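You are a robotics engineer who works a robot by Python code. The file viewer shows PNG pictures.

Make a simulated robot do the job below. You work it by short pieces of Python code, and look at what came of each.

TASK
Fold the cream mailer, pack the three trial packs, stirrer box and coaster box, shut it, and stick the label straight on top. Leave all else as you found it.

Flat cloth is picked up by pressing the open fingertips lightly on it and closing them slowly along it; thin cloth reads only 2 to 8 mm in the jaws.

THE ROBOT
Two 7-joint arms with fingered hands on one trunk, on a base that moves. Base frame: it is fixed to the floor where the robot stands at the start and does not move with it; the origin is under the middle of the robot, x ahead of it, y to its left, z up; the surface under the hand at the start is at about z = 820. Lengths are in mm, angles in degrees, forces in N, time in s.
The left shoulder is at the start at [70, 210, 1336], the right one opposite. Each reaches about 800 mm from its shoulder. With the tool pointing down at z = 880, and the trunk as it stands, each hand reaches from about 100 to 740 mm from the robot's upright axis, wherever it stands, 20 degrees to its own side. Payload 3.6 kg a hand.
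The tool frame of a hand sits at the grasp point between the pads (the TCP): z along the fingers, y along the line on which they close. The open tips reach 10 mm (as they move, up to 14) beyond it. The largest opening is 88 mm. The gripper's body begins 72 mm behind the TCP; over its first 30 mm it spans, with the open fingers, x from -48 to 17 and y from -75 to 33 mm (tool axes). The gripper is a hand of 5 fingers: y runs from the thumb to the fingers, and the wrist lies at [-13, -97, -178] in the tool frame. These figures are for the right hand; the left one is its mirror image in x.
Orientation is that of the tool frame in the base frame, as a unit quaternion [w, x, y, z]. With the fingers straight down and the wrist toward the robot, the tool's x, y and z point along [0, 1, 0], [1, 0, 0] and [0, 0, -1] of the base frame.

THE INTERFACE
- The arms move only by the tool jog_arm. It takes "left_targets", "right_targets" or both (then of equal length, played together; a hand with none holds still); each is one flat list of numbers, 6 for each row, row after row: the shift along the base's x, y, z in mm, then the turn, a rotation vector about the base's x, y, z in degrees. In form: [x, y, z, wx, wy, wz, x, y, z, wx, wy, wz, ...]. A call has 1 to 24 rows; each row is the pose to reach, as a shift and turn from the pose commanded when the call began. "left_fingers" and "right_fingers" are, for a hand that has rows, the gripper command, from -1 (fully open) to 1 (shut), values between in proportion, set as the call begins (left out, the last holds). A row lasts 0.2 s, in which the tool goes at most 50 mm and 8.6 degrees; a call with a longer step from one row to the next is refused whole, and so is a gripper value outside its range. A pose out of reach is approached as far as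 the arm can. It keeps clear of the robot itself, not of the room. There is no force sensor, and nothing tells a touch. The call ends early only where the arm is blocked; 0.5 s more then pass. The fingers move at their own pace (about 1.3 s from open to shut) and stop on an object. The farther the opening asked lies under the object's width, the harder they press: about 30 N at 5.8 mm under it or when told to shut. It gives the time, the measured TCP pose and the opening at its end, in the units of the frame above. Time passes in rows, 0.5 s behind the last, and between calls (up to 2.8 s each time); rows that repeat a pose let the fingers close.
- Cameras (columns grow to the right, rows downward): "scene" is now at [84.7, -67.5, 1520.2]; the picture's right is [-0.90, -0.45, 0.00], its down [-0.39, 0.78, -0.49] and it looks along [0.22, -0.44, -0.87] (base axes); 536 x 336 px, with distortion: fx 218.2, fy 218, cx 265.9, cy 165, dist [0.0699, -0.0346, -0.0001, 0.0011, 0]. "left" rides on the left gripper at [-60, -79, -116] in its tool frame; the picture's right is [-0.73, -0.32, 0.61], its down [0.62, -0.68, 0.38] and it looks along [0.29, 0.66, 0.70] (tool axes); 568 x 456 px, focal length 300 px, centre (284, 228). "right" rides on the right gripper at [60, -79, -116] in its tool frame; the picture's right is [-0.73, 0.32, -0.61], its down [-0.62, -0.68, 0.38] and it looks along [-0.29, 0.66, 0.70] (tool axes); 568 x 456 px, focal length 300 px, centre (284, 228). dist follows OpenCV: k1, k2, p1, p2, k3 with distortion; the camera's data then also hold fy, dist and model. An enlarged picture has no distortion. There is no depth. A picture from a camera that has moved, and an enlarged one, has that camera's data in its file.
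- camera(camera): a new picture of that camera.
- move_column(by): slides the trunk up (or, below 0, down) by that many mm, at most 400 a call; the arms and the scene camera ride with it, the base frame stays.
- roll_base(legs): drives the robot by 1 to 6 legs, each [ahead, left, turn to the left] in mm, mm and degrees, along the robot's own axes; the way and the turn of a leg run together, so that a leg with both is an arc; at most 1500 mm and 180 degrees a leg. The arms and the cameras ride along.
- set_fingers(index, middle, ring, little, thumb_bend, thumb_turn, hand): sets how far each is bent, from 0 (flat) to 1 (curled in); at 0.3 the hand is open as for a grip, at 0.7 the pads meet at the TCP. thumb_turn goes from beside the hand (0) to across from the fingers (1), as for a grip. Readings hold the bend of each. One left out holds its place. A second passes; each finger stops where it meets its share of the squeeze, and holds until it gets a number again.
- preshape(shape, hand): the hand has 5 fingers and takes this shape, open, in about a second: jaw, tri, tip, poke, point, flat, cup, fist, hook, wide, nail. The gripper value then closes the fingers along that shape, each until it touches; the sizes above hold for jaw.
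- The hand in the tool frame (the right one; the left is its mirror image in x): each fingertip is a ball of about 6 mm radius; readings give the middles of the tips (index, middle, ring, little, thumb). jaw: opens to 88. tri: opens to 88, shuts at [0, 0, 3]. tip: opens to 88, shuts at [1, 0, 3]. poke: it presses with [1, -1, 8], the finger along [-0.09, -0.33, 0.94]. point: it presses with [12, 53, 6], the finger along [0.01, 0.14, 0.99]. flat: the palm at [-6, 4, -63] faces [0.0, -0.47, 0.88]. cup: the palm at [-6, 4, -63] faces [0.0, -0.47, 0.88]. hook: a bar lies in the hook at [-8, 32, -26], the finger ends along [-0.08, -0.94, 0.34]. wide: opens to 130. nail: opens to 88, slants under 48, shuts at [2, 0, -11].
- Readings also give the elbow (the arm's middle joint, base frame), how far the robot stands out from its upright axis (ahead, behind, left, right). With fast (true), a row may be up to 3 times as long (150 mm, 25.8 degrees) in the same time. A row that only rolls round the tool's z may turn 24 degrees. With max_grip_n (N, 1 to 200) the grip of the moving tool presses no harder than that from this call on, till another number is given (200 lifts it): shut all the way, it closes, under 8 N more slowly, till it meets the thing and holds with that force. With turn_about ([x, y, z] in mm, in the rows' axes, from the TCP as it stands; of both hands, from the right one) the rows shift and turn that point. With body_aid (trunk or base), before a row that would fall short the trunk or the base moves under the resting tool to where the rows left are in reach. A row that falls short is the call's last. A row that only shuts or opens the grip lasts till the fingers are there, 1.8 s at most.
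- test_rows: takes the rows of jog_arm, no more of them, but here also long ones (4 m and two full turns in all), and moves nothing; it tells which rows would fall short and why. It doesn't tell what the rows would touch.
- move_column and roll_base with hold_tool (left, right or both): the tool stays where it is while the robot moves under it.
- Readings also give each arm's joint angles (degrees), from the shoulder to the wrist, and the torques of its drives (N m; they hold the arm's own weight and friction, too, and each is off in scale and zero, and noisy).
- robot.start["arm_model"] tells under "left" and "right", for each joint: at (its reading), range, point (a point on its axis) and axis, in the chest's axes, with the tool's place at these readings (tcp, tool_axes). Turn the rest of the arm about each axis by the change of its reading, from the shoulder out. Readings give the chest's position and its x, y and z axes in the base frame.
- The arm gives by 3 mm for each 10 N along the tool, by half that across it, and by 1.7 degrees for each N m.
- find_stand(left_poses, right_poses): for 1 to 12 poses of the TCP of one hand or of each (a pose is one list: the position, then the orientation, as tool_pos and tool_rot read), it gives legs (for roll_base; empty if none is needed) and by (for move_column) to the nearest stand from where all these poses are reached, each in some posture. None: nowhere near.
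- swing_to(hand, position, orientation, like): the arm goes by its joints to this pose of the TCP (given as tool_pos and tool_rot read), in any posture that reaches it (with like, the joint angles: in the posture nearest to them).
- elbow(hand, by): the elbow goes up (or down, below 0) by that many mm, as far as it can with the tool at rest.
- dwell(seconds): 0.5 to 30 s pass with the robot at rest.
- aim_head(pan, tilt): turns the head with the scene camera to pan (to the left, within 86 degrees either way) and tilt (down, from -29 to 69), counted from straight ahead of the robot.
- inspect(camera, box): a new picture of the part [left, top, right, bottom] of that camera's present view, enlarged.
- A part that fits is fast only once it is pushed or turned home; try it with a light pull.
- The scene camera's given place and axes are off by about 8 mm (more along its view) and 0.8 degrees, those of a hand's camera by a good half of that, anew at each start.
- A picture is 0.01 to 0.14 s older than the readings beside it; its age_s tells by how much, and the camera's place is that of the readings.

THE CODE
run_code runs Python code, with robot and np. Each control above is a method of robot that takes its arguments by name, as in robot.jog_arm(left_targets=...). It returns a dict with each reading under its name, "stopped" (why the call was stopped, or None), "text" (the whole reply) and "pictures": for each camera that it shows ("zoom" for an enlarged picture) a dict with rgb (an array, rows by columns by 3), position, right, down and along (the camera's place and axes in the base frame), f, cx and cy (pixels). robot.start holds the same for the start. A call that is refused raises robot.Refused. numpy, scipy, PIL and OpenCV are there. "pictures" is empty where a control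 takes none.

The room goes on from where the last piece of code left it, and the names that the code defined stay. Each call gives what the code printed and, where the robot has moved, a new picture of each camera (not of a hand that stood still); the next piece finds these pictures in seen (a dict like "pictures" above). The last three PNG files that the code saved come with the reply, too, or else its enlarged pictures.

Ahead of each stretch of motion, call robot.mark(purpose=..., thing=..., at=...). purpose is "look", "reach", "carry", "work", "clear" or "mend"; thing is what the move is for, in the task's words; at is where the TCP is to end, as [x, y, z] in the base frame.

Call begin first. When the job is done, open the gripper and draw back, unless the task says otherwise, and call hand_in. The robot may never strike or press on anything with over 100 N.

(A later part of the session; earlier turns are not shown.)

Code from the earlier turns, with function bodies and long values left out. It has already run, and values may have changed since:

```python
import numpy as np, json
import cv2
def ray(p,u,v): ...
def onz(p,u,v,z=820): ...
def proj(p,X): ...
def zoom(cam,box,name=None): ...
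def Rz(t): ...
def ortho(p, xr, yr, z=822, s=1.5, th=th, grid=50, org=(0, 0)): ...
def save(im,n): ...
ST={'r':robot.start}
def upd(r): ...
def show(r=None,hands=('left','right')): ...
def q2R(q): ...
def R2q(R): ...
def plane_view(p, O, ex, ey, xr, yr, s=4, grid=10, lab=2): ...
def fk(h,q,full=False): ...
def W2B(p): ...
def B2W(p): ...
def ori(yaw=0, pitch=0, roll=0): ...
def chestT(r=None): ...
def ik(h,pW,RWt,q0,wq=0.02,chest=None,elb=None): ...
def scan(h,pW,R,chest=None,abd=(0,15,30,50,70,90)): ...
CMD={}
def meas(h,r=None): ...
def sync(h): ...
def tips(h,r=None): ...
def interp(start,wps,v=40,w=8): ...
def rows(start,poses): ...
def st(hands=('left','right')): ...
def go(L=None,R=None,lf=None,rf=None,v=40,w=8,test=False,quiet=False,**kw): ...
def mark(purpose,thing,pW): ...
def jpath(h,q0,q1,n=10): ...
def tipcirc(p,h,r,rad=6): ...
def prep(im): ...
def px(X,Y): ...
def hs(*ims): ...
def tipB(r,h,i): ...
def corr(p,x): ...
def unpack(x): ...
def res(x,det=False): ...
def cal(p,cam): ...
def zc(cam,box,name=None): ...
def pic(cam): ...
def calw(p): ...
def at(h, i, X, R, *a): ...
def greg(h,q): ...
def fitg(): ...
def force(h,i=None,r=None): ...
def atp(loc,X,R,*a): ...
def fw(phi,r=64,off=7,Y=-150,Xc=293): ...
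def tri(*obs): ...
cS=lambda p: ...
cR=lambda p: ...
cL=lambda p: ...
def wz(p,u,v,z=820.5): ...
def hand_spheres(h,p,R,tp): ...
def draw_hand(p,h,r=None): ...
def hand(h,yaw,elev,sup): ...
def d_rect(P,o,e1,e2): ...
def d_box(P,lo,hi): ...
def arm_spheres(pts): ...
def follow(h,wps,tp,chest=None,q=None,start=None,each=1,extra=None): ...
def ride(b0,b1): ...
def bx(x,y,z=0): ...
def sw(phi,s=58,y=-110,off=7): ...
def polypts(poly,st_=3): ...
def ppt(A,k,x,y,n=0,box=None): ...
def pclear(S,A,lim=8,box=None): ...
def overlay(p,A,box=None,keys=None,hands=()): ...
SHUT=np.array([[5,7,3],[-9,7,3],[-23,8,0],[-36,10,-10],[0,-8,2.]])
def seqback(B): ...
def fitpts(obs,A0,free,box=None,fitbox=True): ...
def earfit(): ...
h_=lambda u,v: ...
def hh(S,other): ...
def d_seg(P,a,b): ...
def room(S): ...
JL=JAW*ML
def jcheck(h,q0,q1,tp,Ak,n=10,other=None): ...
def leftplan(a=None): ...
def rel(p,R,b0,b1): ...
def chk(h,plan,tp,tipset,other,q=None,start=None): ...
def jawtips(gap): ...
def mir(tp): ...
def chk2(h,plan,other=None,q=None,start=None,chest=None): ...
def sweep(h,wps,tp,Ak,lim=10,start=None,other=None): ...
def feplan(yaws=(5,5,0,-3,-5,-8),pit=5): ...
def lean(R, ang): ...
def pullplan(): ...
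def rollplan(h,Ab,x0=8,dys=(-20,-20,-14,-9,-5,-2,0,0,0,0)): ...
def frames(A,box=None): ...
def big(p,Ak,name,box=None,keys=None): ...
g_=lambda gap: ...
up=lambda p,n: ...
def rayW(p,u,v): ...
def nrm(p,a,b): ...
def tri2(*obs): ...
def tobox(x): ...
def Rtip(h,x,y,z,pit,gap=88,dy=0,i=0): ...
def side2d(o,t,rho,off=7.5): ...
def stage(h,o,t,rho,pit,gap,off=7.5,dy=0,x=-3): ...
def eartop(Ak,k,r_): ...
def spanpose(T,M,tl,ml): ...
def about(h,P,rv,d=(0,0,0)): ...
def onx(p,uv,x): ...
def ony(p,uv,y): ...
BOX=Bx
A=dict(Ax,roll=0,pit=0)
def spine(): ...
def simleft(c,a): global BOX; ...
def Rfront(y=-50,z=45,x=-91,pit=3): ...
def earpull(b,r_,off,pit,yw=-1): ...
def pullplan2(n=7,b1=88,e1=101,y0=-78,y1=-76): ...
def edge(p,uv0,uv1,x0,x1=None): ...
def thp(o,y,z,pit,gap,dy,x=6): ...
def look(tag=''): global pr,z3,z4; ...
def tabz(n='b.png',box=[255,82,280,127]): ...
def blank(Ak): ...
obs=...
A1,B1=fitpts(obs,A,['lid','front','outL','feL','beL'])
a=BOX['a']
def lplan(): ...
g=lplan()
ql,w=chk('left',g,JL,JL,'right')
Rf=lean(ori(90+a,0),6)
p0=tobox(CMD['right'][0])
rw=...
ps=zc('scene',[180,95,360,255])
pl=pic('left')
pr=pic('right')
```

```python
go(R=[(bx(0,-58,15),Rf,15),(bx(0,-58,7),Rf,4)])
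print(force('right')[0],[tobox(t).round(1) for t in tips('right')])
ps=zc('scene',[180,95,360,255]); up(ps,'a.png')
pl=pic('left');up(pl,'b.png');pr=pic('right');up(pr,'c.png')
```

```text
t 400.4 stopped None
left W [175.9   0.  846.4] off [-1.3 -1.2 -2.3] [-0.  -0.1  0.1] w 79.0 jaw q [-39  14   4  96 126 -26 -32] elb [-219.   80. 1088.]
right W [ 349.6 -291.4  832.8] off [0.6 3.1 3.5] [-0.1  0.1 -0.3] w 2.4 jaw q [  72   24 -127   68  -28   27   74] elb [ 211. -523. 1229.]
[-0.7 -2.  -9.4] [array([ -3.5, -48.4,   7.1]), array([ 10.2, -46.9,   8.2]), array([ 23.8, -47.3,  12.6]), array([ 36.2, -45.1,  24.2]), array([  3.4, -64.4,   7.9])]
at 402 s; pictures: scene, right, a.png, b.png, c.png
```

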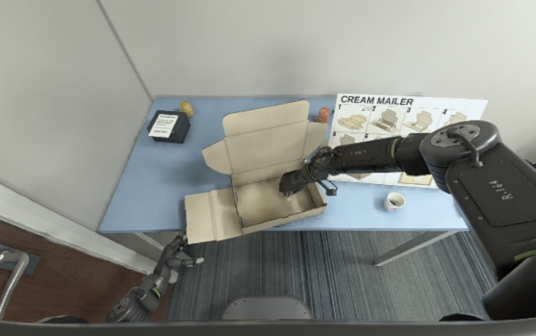

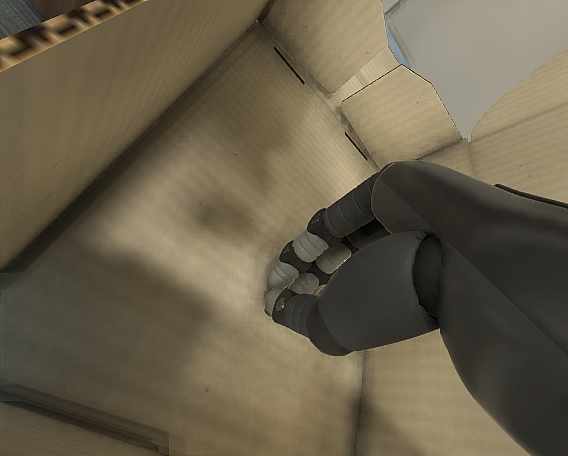

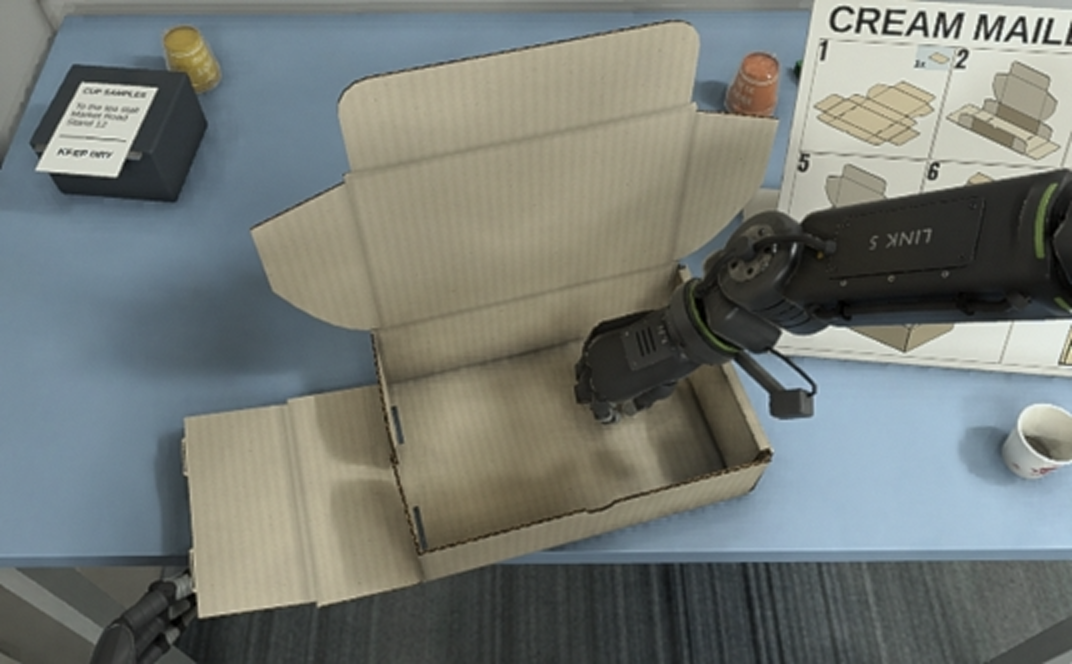

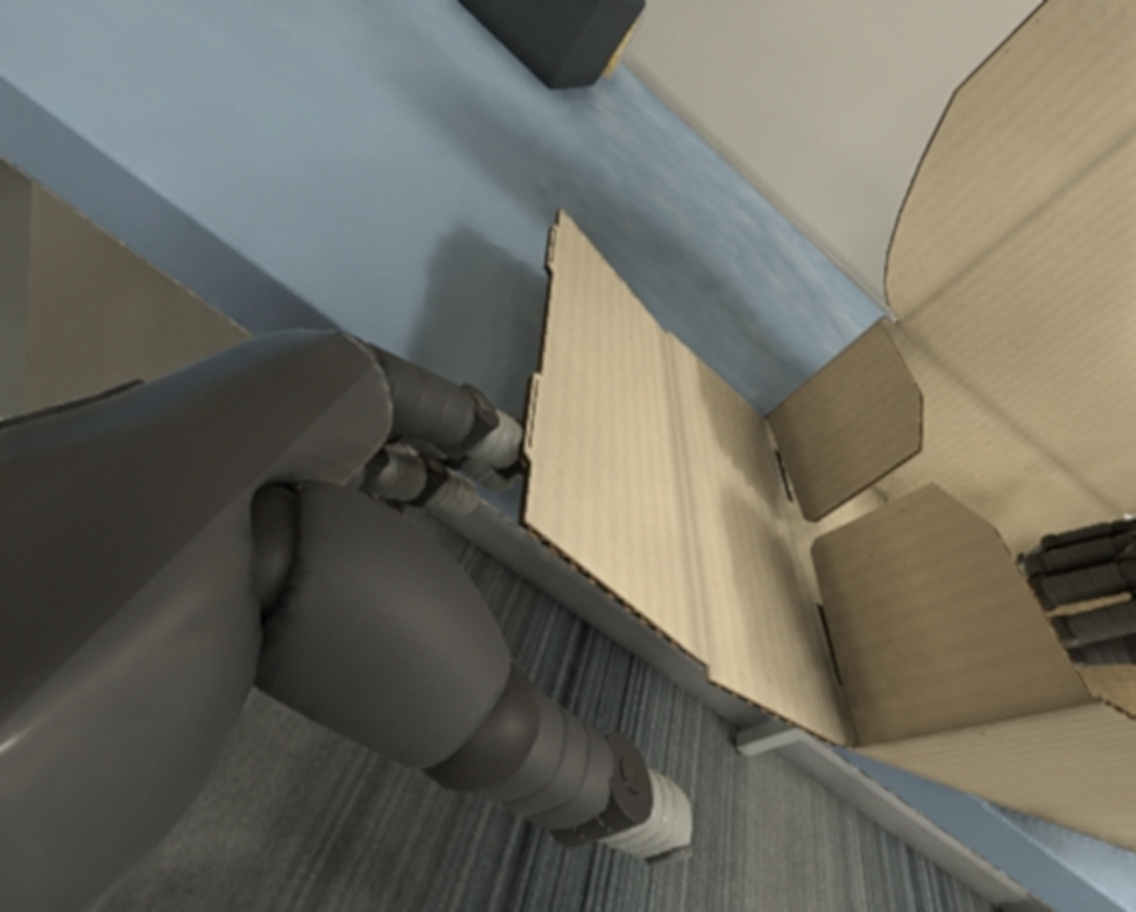

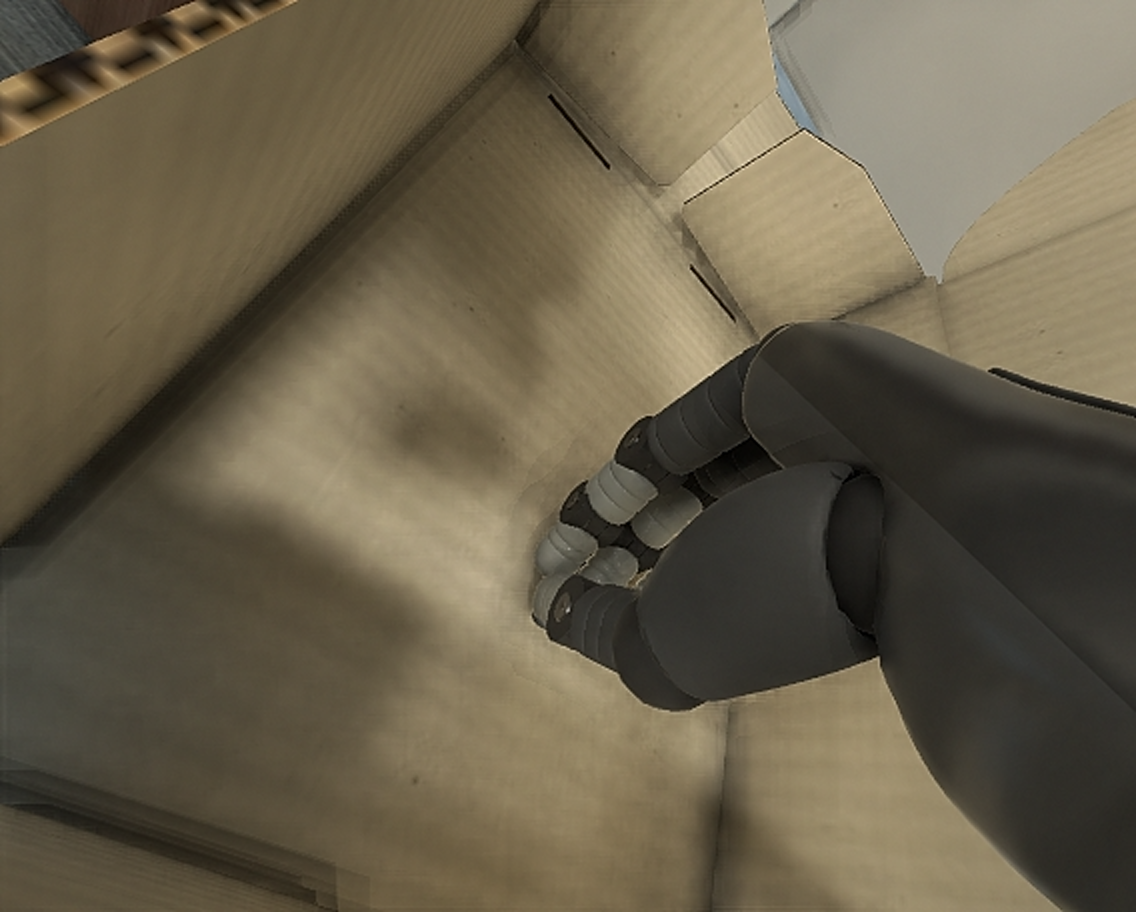

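```python
obs=[(ps,'lid',(333,123),h_(344,174)),(ps,'lid',(333,-123),h_(694,103)),(ps,'front',(-164.5,130),h_(421,551)),(ps,'front',(-164.5,-130),h_(771,457)),(ps,'base',(-87.5,-131.5),h_(752,492)),(ps,'inL',(-81,294),h_(199,616)),(ps,'inL',(81,294),h_(185,418)),(ps,'outL',(87,212),h_(288,399)),(ps,'outL',(-87,212),h_(319,604)),(ps,'base',(45,127),h_(398,425)),(ps,'base',(-45,127),h_(420,527)),
 (pl,'inL',(81,294),h_(561,211)),(pl,'inL',(-81,294),h_(526,523)),(pl,'outL',(-87,212),h_(710,679)),(pl,'base',(-87.5,131.5),h_(850,746)),(pl,'feL',(-146,211),h_(931,484)),(pl,'beL',(146,211),h_(921,451)),
 (pr,'base',(45,127),h_(713,293)),(pr,'base',(-45,127),h_(579,131)),(pr,'beL',(146,211),h_(803,129)),(pr,'back',(164.5,130),h_(927,277)),(pr,'feL',(-146,211),h_(779,92))]
A1,B1=fitpts(obs,dict(A,outL=10),['lid','front','back','outL','feL','beL'])
BOX.update(B1);A.update(A1);a=BOX['a']
print([tobox(t).round(1) for t in tips('left')])
def lplan():
    a=BOX['a'];g=[]
    for ph,t,x,rho,off,R in ((16,0,-56,63,8,hand('left',a-38,20,86)),(32,0,-54,57,8,hand('left',a-40,18,75)),
        (47,2,-50,55,8,hand('left',a-47,14,55)),(62,5,-42,55,8,hand('left',a-57,12,30)),(78,12,-30,56,8,hand('left',a-67,13,10)),(87,30,-18,55,8,hand('left',a-77,15,0)),(86,60,-10,54,7.5,ori(a-84,34))):
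        Ak=dict(A,outL=ph,spL=t/2,inL=t/2);g.append((ppt(Ak,'inL',x,218+rho,-off),R,Ak,0))
    return g
g=lplan();ql,w=chk('left',g,JL,JL,'right');print(tobox(g[0][0]))
```

```text
fit {'lid': -3.0, 'front': 87.5, 'back': 86.5, 'outL': 10.7, 'feL': 87.6, 'beL': 89.1} [ 329.  -241.4] 15.0 res [0.6 1.7 0.3 0.5 1.8 3.  1.5 0.8 0.5 1.1 1.3 2.  1.5 4.6 1.5 0.6 0.7 2.
 2.4 1.8 3.3 2.7]
[array([-44.8, 280.2,  18.5]), array([-40.3, 286.2,   3.8]), array([-44. , 292.3,  -8.3]), array([-54.2, 309.6, -15.9]), array([-131.6,  258.9,   35.4])]
0 [159. -10. 860.] [-43  12   4 100 124 -25 -35] e0 elb [-239.   77. 1094.] {'table': 32} ({'inL': (0, 'ix_d')}, (293, 'ix_t', 'ix_p'))
1 [164. -24. 888.] [-44  14   3 107 119 -24 -40] e0 elb [-244.   85. 1101.] {} ({'inL': (1, 'ix_t')}, (271, 'ix_t', 'ix_p'))
2 [175. -34. 905.] [-42  15   5 109 115 -30 -54] e0 elb [-232.   92. 1094.] {} ({'inL': (1, 'ix_t')}, (247, 'ix_t', 'ix_p'))
3 [198. -44. 919.] [-35  20   3 110 108 -37 -69] e0 elb [-201.  114. 1082.] {} ({'inL': (1, 'ix_t')}, (219, 'ix_t', 'ix_p'))
4 [234. -68. 934.] [-25  25  -3 111  99 -41 -76] e0 elb [-151.  136. 1069.] {} ({'inL': (1, 'ix_t')}, (180, 'ix_t', 'ix_p'))
5 [267. -96. 933.] [-13  26 -10 105  95 -47 -80] e0 elb [ -91.  140. 1057.] {} ({'inL': (1, 'ix_t')}, (142, 'ix_t', 'ix_p'))
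6 [ 285. -113.  919.] [ -4  26 -16  98  92 -53 -79] e0 elb [ -48.  136. 1054.] {} ({'inL': (0, 'mi_t')}, (113, 'mi_t', 'mi_p'))
[-56.         277.41372239  34.21769113]
at 402 s; pictures: none, as the robot has not moved
```

```python
mark('work','cream mailer: left side wall',w[-1][0])
go(L=[(*x,14) for x in w[:5]],w=6)
print(force('left')[0],force('right')[0])
ps=zc('scene',[180,95,360,255]); big(ps,g[4][2],'a.png')
pl=pic('left');big(pl,g[4][2],'b.png');pr=pic('right');big(pr,g[4][2],'c.png')
```

```text
t 407.2 stopped None
left W [234.6 -68.9 932.9] off [ 0.6 -0.9 -0.7] [-0.1  0.1  0.2] w 79.8 jaw q [-26  24  -2 110  99 -42 -76] elb [-153.  126. 1067.]
right W [ 348.6 -292.2  834.1] off [-0.4  2.3  4.8] [-0.   0.2 -0.4] w 3.5 jaw q [  71   24 -127   68  -28   27   74] elb [ 211. -519. 1227.]
[ 5.  -8.1 -1.6] [-0.3  0.  -9. ]
at 409 s; pictures: scene, left, a.png, b.png, c.png
```

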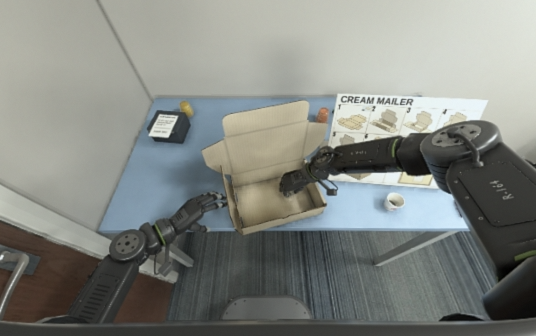

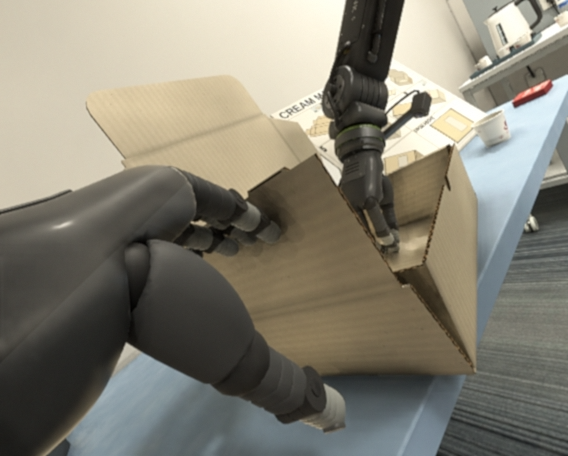

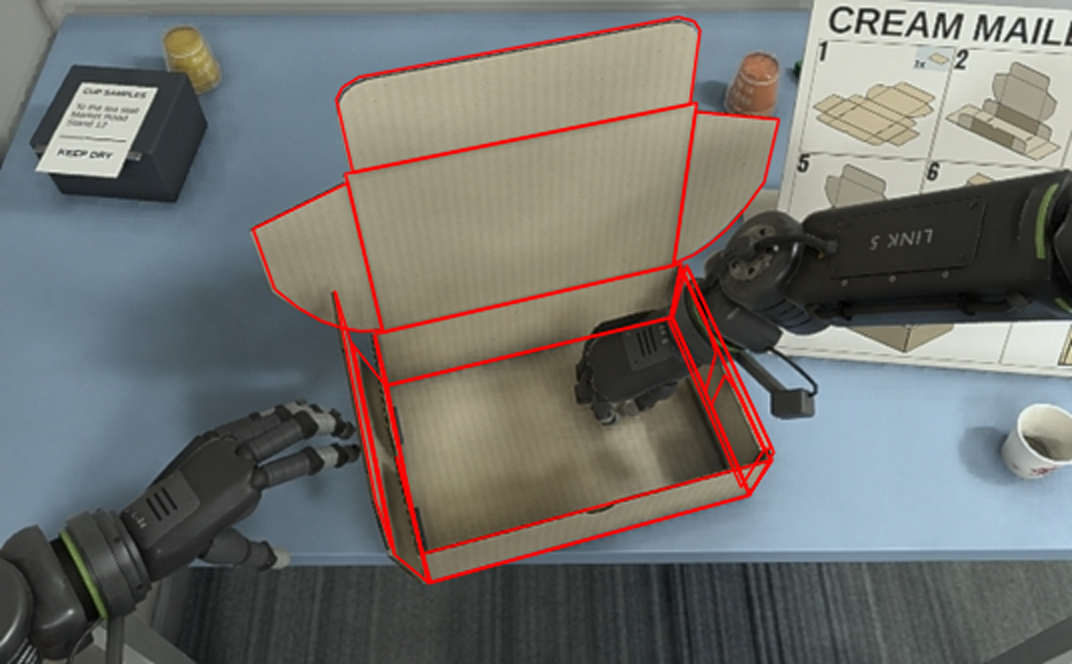

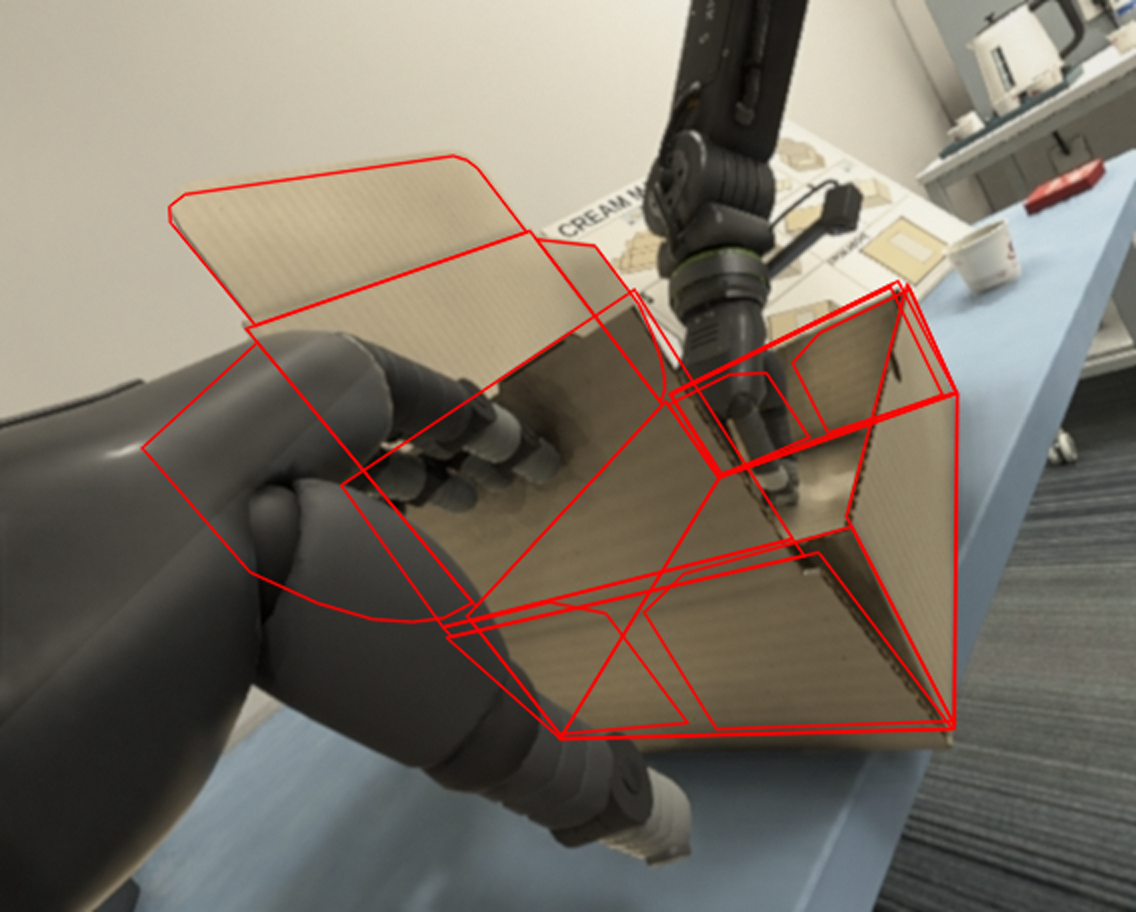

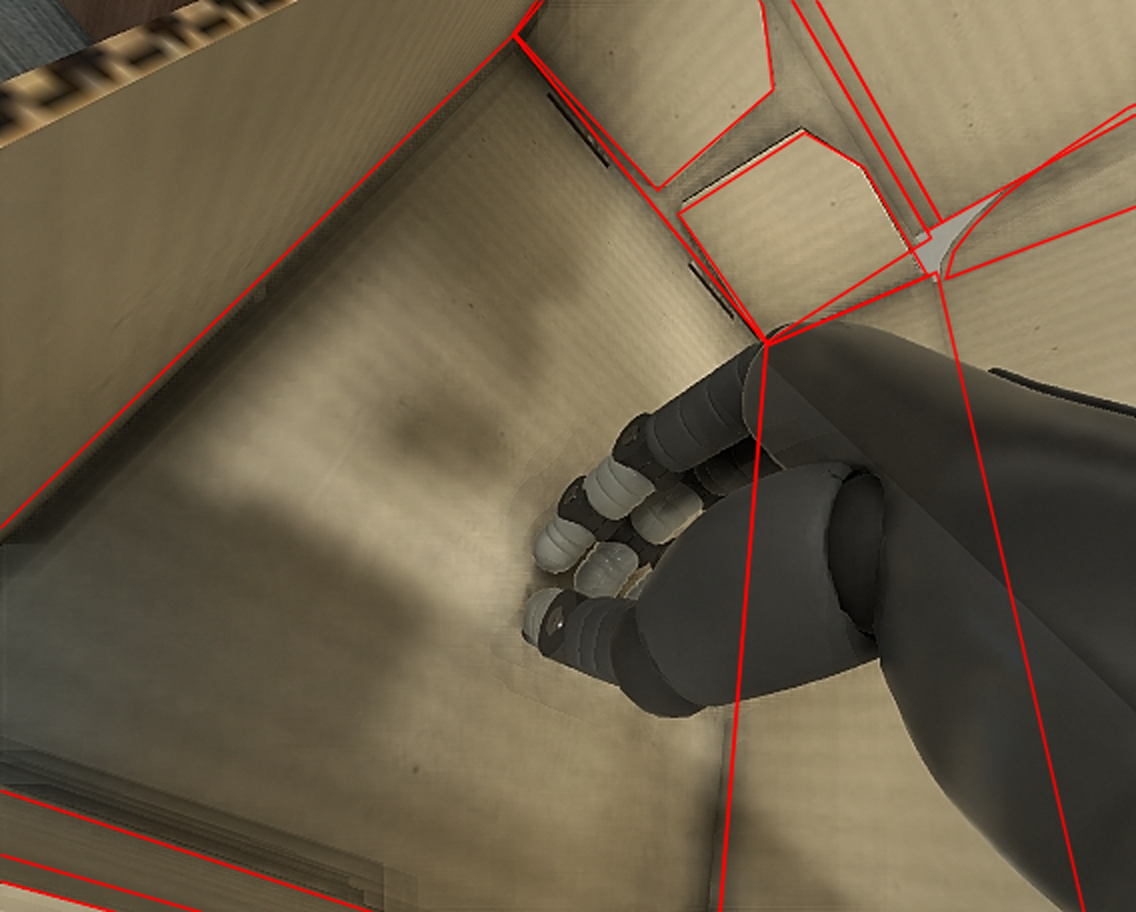

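```python
s0=stage('left',86,92,52,24,68,x=-6,dy=-3)
go(L=[(*x,10) for x in w[5:7]],w=6,quiet=True);print(force('left')[0])
pr=pic('right');big(pr,g[6][2],'c.png')
go(L=[(*s0,9)],lf=g_(68),w=6)
print(force('left')[0],force('right')[0],[tobox(t).round(1) for t in tips('left')])
Ak=dict(A,outL=86,spL=46,inL=46)
ps=zc('scene',[200,150,330,250]); big(ps,Ak,'a.png')
pr=pic('right');big(pr,Ak,'b.png')
```

```text
[ 1.2 -6.2 -2.5]
t 414.1 stopped None
left W [ 293.5 -130.   901.3] off [-1.8 -2.7  1.4] [-0.3 -0.2 -0.1] w 66.9 jaw q [  2  26 -22  97  80 -54 -69] elb [ -19.  127. 1055.]
right W [ 350.  -292.9  834.2] off [1.  1.7 4.9] [ 0.1  0.1 -0.3] w 7.1 jaw q [  71   24 -127   68  -28   27   74] elb [ 210. -523. 1225.]
[ 0.  -3.  -3.3] [-1.4  0.5 -9.3] [array([-8.6, 78.5, 92.9]), array([ 5.4, 78.3, 93.4]), array([19.5, 80.6, 95.4]), array([ 32.6,  85.4, 108.6]), array([ -7.1, 152.8,  60.2])]
at 414 s; pictures: scene, right, left, c.png, a.png, b.png
```

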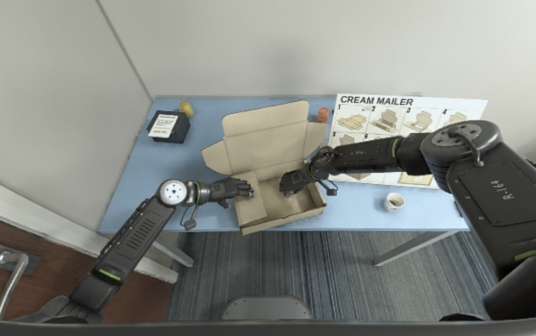

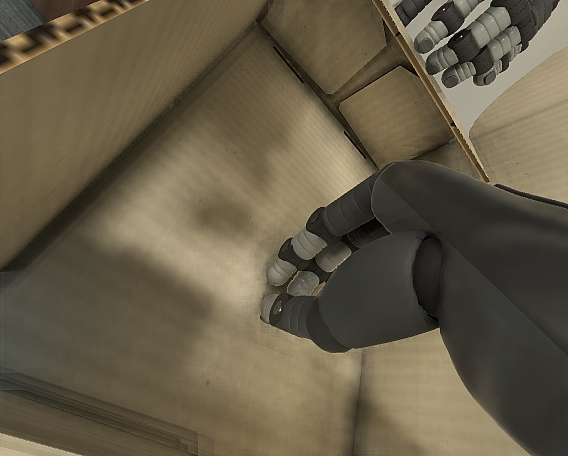

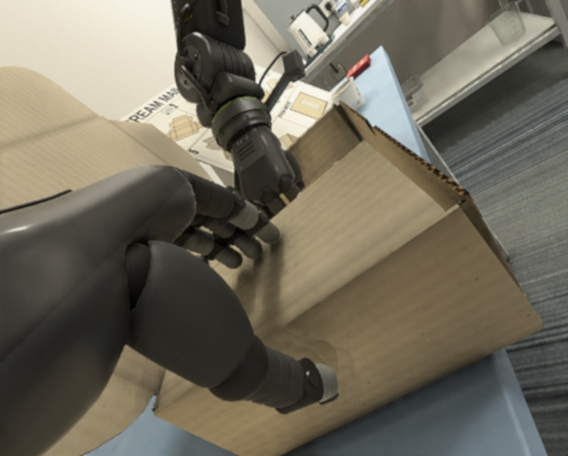

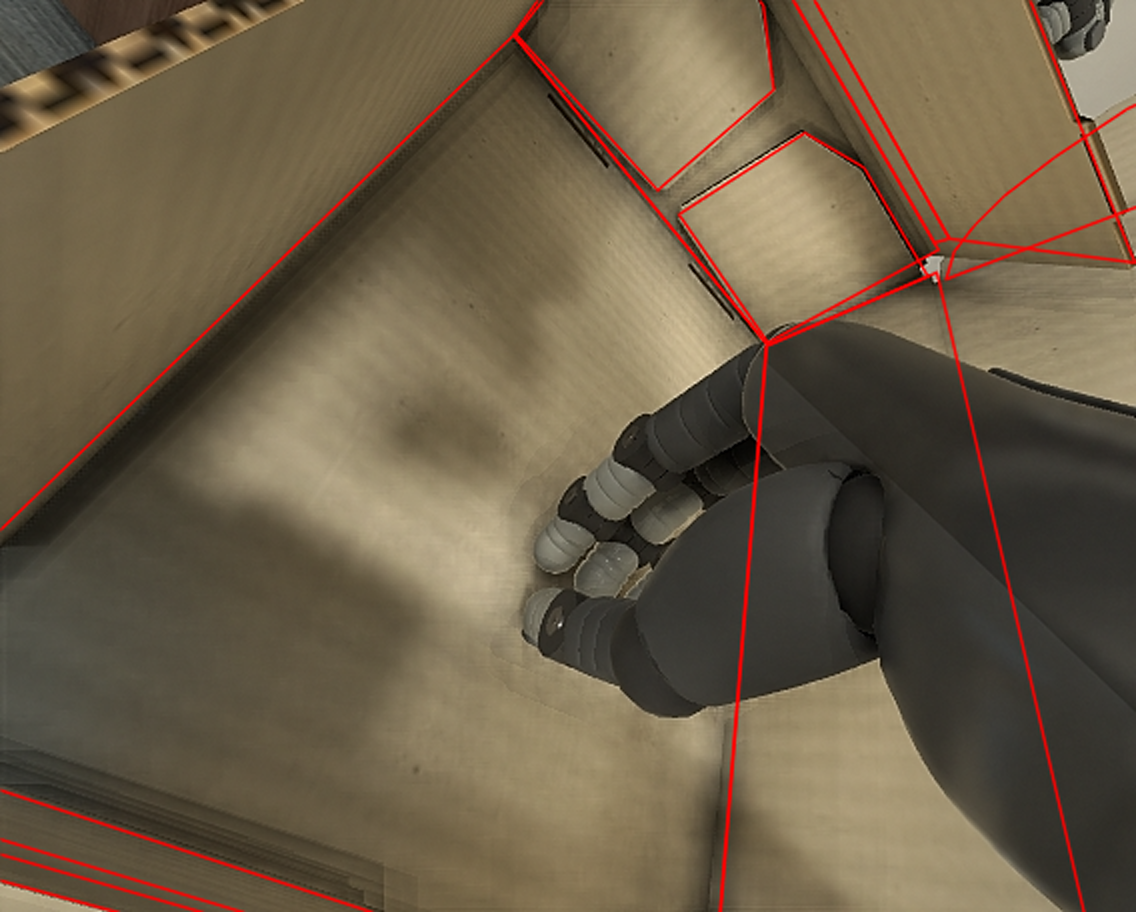

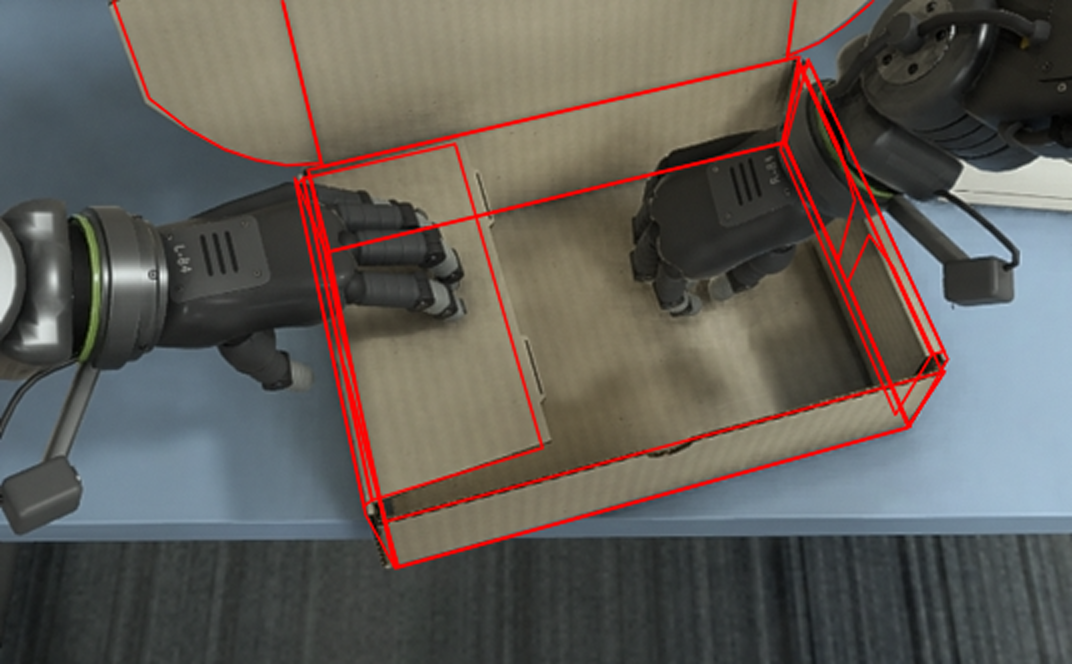

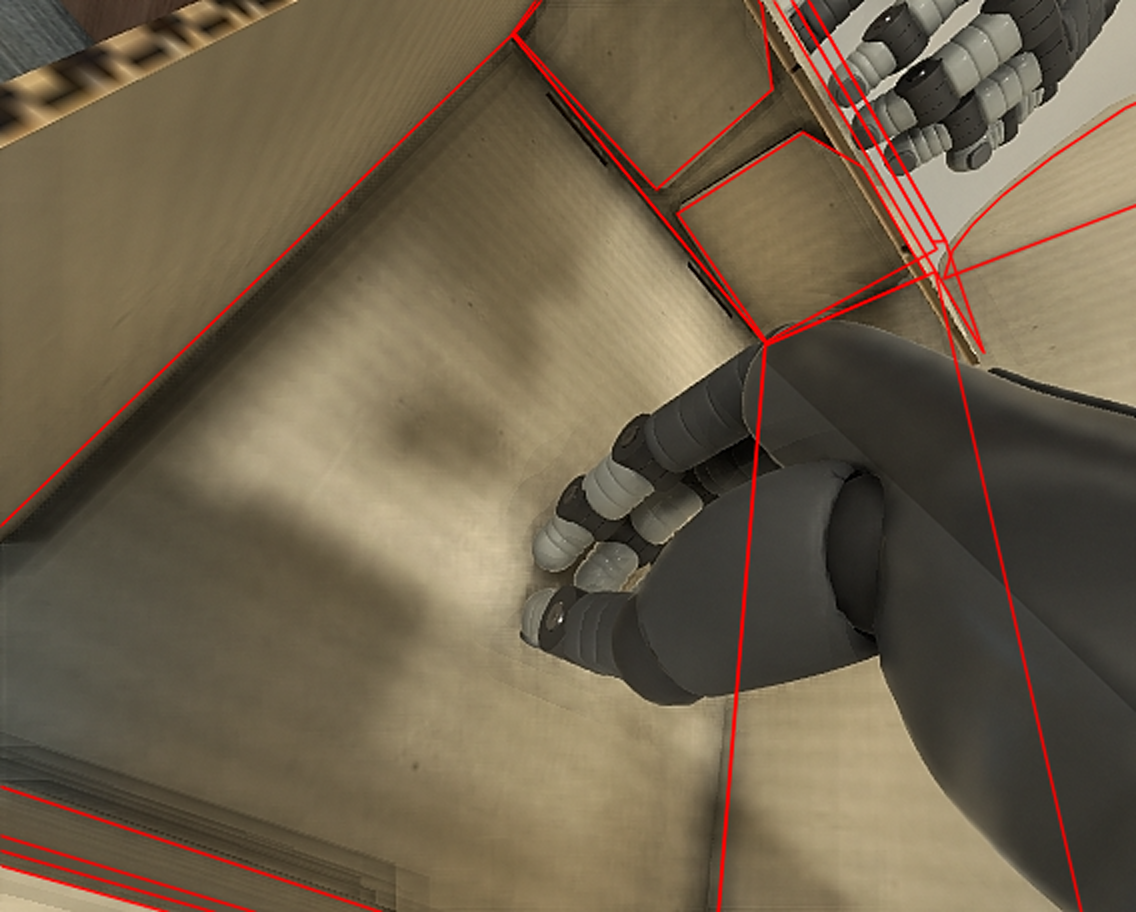

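```python
dy=Rz(np.radians(a))@np.array([0,2.5,0])
s1=stage('left',87,118,52,14,54,x=-3);s2=stage('left',87,137,52,8,42,x=0)
go(L=[(s1[0]+dy,s1[1],8)],lf=g_(54),quiet=True); print(force('left')[0])
go(L=[(s2[0]+dy,s2[1],8)],lf=g_(42))
print(force('left')[0],force('right')[0],[tobox(t).round(1) for t in tips('left')])
Ak=dict(A,outL=88,spL=68,inL=68)
ps=zc('scene',[200,150,330,250]); big(ps,Ak,'a.png')
pr=pic('right');big(pr,Ak,'b.png')
```

```text
[ 0.9 -2.9 -5.9]
t 416.7 stopped None
left W [ 303.3 -127.3  872.4] off [-0.  -0.8  1.7] [-0.  -0.5 -0.2] w 42.2 jaw q [ 11  25 -31  93  63 -60 -56] elb [  21.  125. 1061.]
right W [ 349.3 -292.4  833.4] off [0.3 2.2 4.1] [ 0.   0.  -0.3] w 6.2 jaw q [  71   24 -127   68  -28   27   74] elb [ 210. -523. 1225.]
[ 2.  -2.9 -5.2] [-0.5 -0.3 -7.7] [array([-1.1, 88.4, 51.5]), array([13.6, 87.8, 50.7]), array([27.6, 88.4, 54.2]), array([39. , 92.6, 63.1]), array([  4.8, 141.2,  44.5])]
at 417 s; pictures: scene, left, a.png, b.png
```

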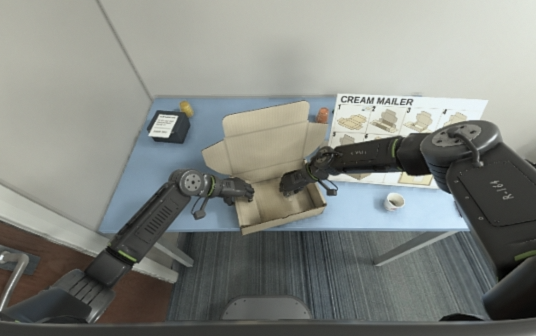

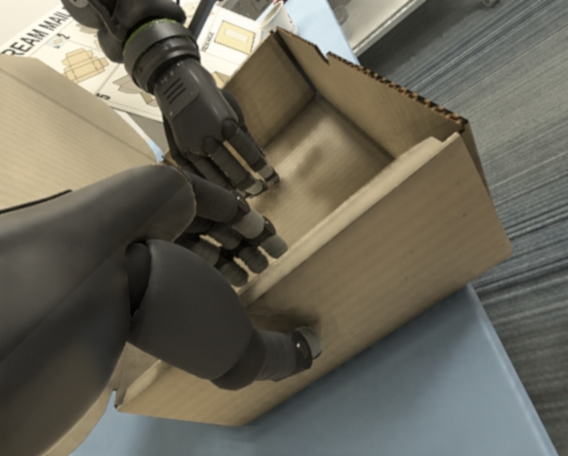

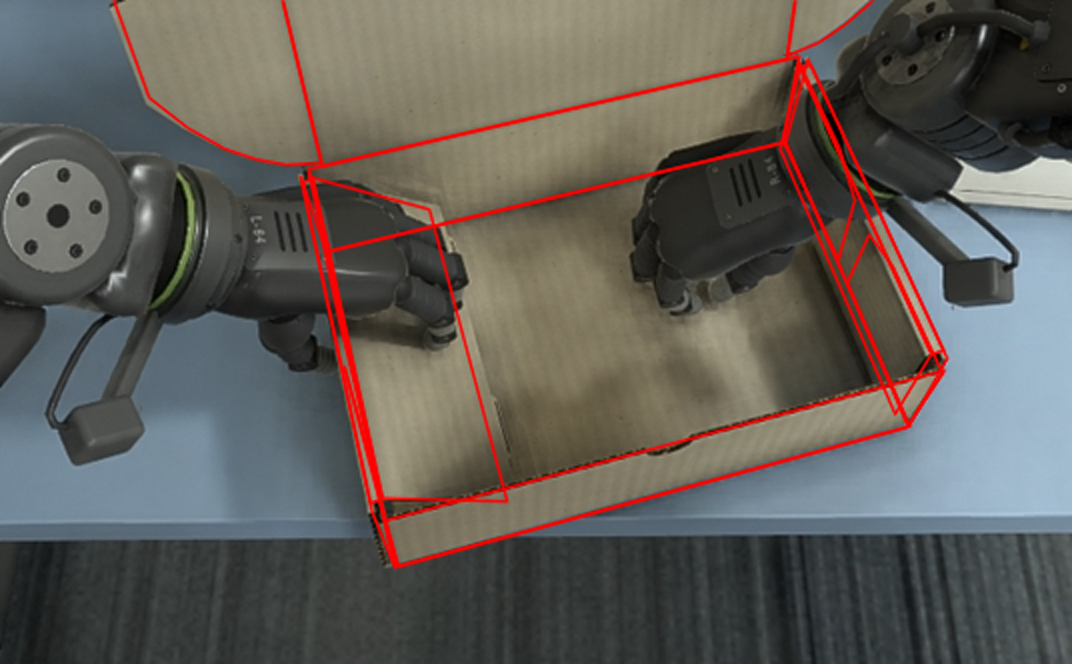

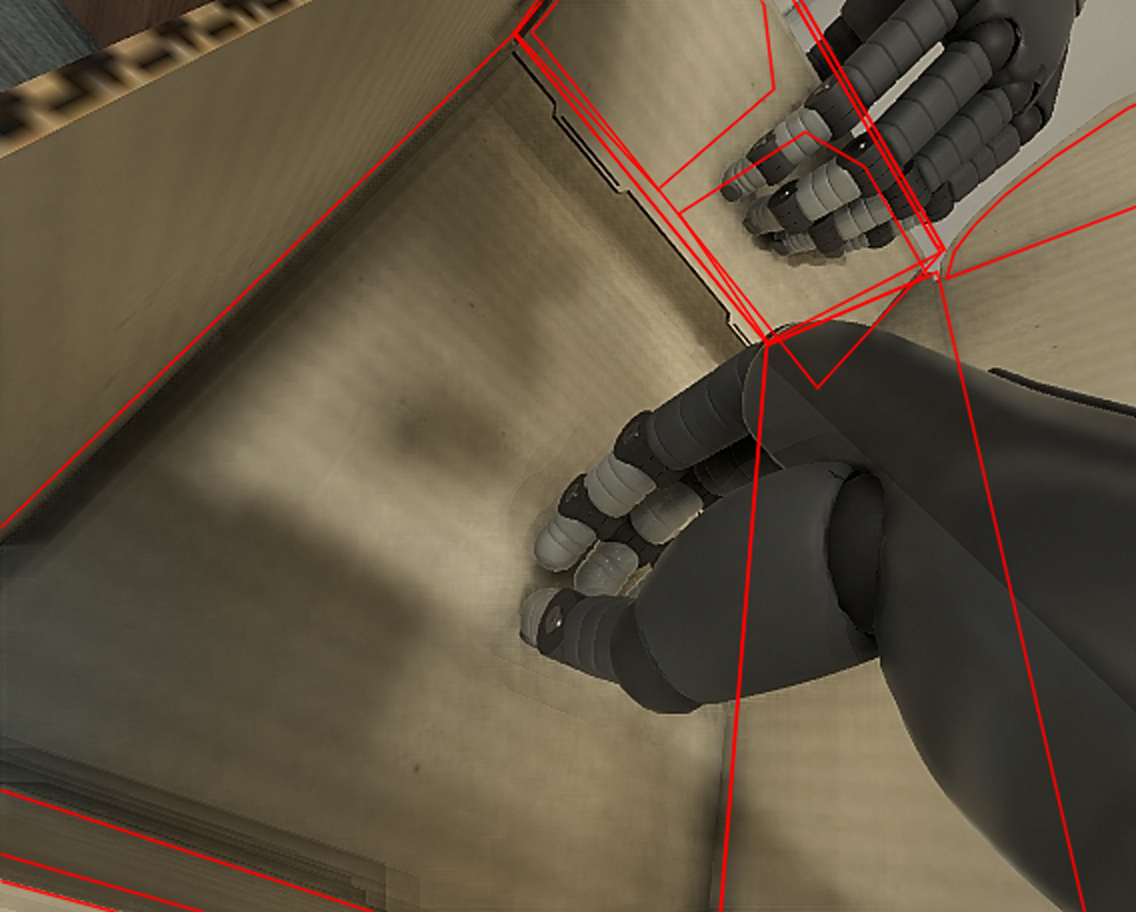

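```python
Ll8=lean(ori(a-90,8),20)
go(L=[(bx(0,123.5,35),lean(ori(a-90,5),7),7)],lf=g_(26),quiet=True); print(force('left')[0])
go(L=[(bx(-2,127,24),Ll8,7)],lf=g_(20),quiet=True); print(force('left')[0],[tobox(t).round(1) for t in tips('left')])
go(L=[(bx(-2,131,23),Ll8,3)],lf=1,max_grip_n=200)
def tabL(n='b.png',box=[255,30,335,100]):
    z=zc('right',box);im=cv2.resize(z['rgb'],None,fx=2,fy=2,interpolation=cv2.INTER_CUBIC).astype(float)
    save(np.clip((im-im.min())*255/(np.percentile(im,99.5)-im.min()),0,255).astype(np.uint8),n);return z
print(force('left')[0],force('right')[0],tobox(meas('left')[0]),[tobox(t).round(1) for t in tips('left')])
tabL()
```

```text
[-1.4 -3.7 -3.6]
[ -5.9  -3.2 -14.8] [array([ -5.3, 107.3,  30.4]), array([  6.7, 108.8,  34.8]), array([ 19. , 108.5,  42.9]), array([ 28.3, 112.1,  56.3]), array([  0.8, 139.2,  30.5])]
t 420.3 stopped None
left W [ 293.6 -118.2  854. ] off [ 0.5 -2.8  8.7] [-0.2 -0.4  0. ] w 22.9 jaw q [  1  28 -32 100  50 -42 -62] elb [ -28.  134. 1060.]
right W [ 349.2 -293.1  833.3] off [0.1 1.5 4. ] [ 0.2  0.2 -0.3] w 4.7 jaw q [  71   24 -127   68  -28   27   74] elb [ 211. -522. 1226.]
[ -7.4   1.  -16.9] [-1.4 -0.5 -7.9] [ -2.23805856 128.15129434  31.7       ] [array([ -5.9, 108.9,  29.9]), array([  7.3, 109.1,  35.4]), array([ 18.1, 111.6,  42. ]), array([ 27.7, 113.6,  55.8]), array([  0.9, 139.7,  31.2])]
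at 420 s; pictures: scene, left, b.png
```

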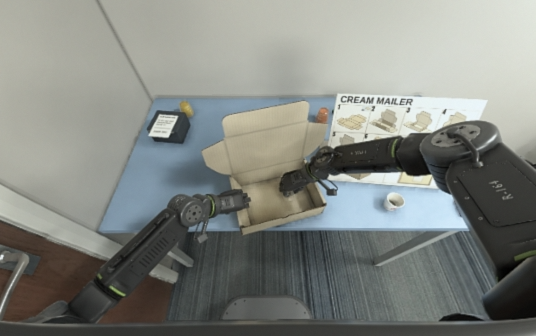

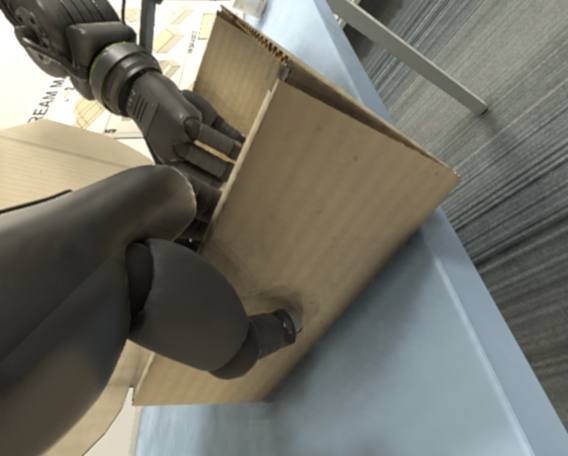

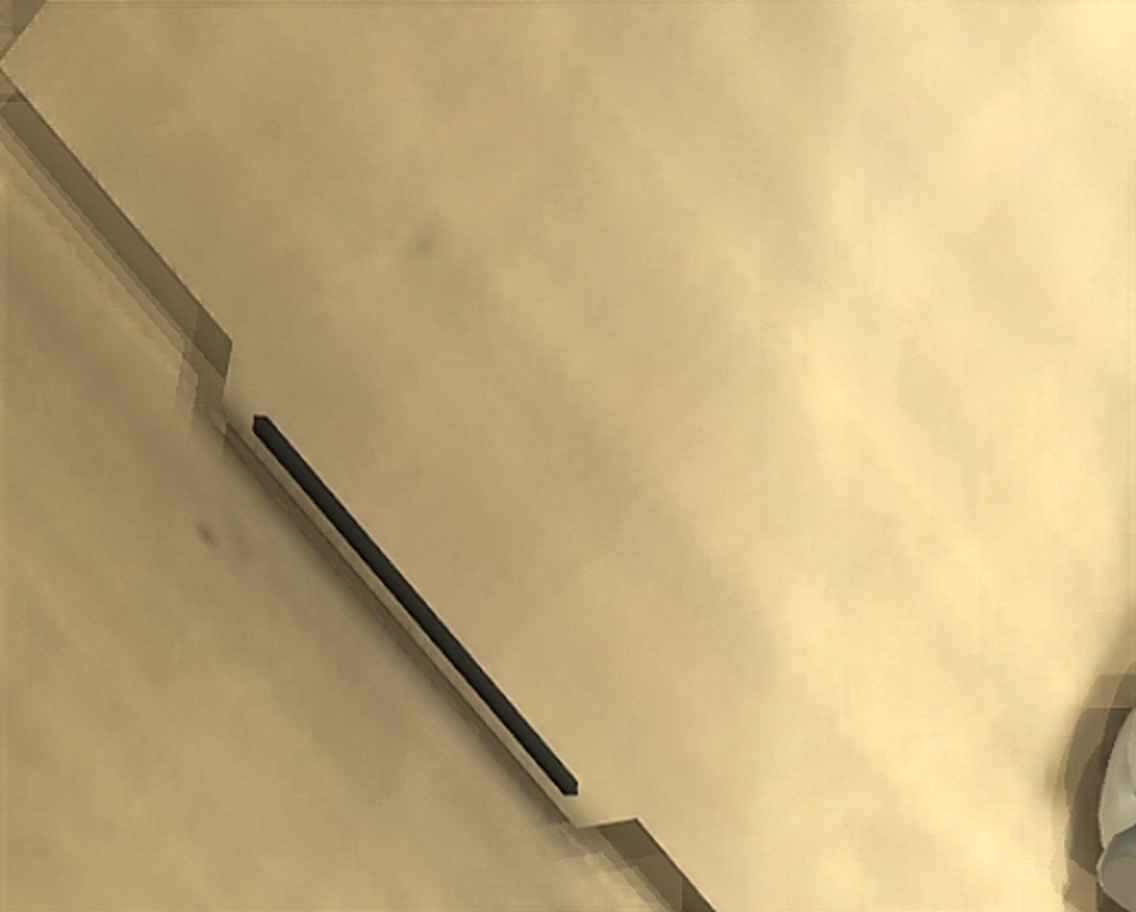

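```python
go(L=[(bx(-2,131,34),Ll8,4),(bx(-2,131,34),Ll8)],lf=1)
print(force('left')[0],force('right')[0],tobox(meas('left')[0]),[tobox(t).round(1) for t in tips('left')])
tabL(box=[255,25,345,105])
```

```text
t 421.8 stopped None
left W [ 292.1 -113.   854.3] off [-1.   2.4 -2. ] [ 0.2  0.2 -0.1] w 14.9 jaw q [  1  29 -32 102  49 -43 -61] elb [ -26.  142. 1064.]
right W [ 349.8 -293.4  833.4] off [0.7 1.1 4.1] [ 0.1  0.4 -0.4] w 4.1 jaw q [  72   25 -127   68  -28   27   74] elb [ 212. -522. 1225.]
[-0.3 -6.7  2.9] [  1.9   0.5 -11.3] [ -2.35033416 133.55845572  32.        ] [array([ -8.8, 122.9,  29.6]), array([  5.3, 121.9,  35.9]), array([ 18.2, 121.3,  42.6]), array([ 27.4, 122. ,  54.9]), array([ -3.2, 138.2,  32.4])]
at 422 s; pictures: scene, left, b.png
```

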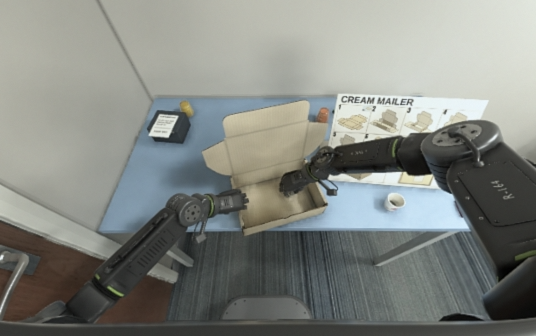

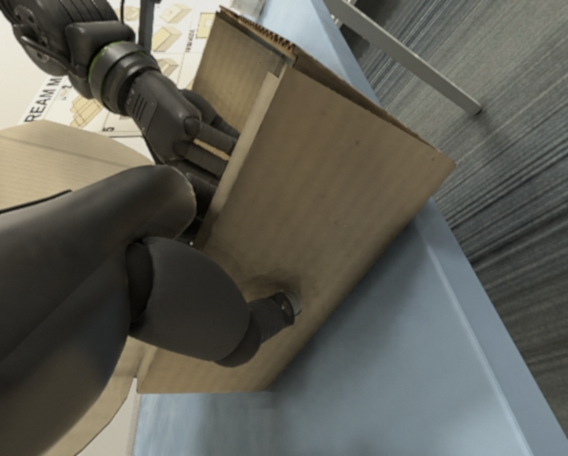

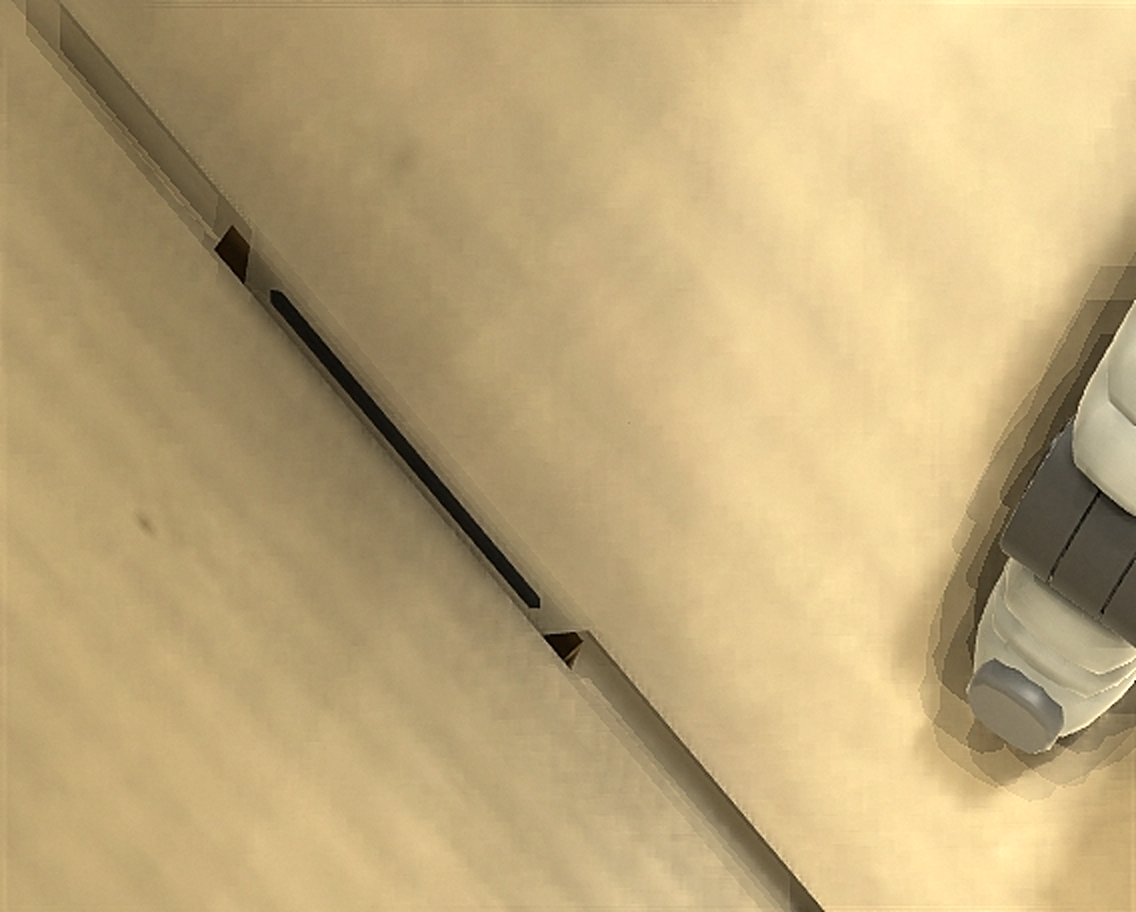

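```python
mark('work','cream mailer: left side wall tabs',bx(-2,130,3))
go(L=[(bx(-2,130.5,27),Ll8,4)],quiet=True)
go(L=[(bx(-2,130.5,12),Ll8,4)],lf=1,max_grip_n=10,quiet=True)
print(force('left')[0],tobox(meas('left')[0]),ST['r']['left_opening'] if 'left_opening' in ST['r'] else '')
tabL('a.png',box=[255,25,345,105])
st()
```

```text
[  1.   -5.1 -20.8] [ -2.0144486  130.47508404  21.2       ] 
t 424.4 stopped None
left W [ 293.2 -115.9  843.5] off [-0.  -0.   9.2] [-0.3  0.2 -0.1] w 13.1 jaw q [  1  28 -33  98  51 -41 -63] elb [ -25.  139. 1058.]
right W [ 349.7 -293.8  833.1] off [0.7 0.7 3.8] [ 0.   0.  -0.5] w 6.3 jaw q [  71   24 -127   68  -28   27   74] elb [ 211. -522. 1227.]
at 424 s; pictures: scene, left, a.png
```

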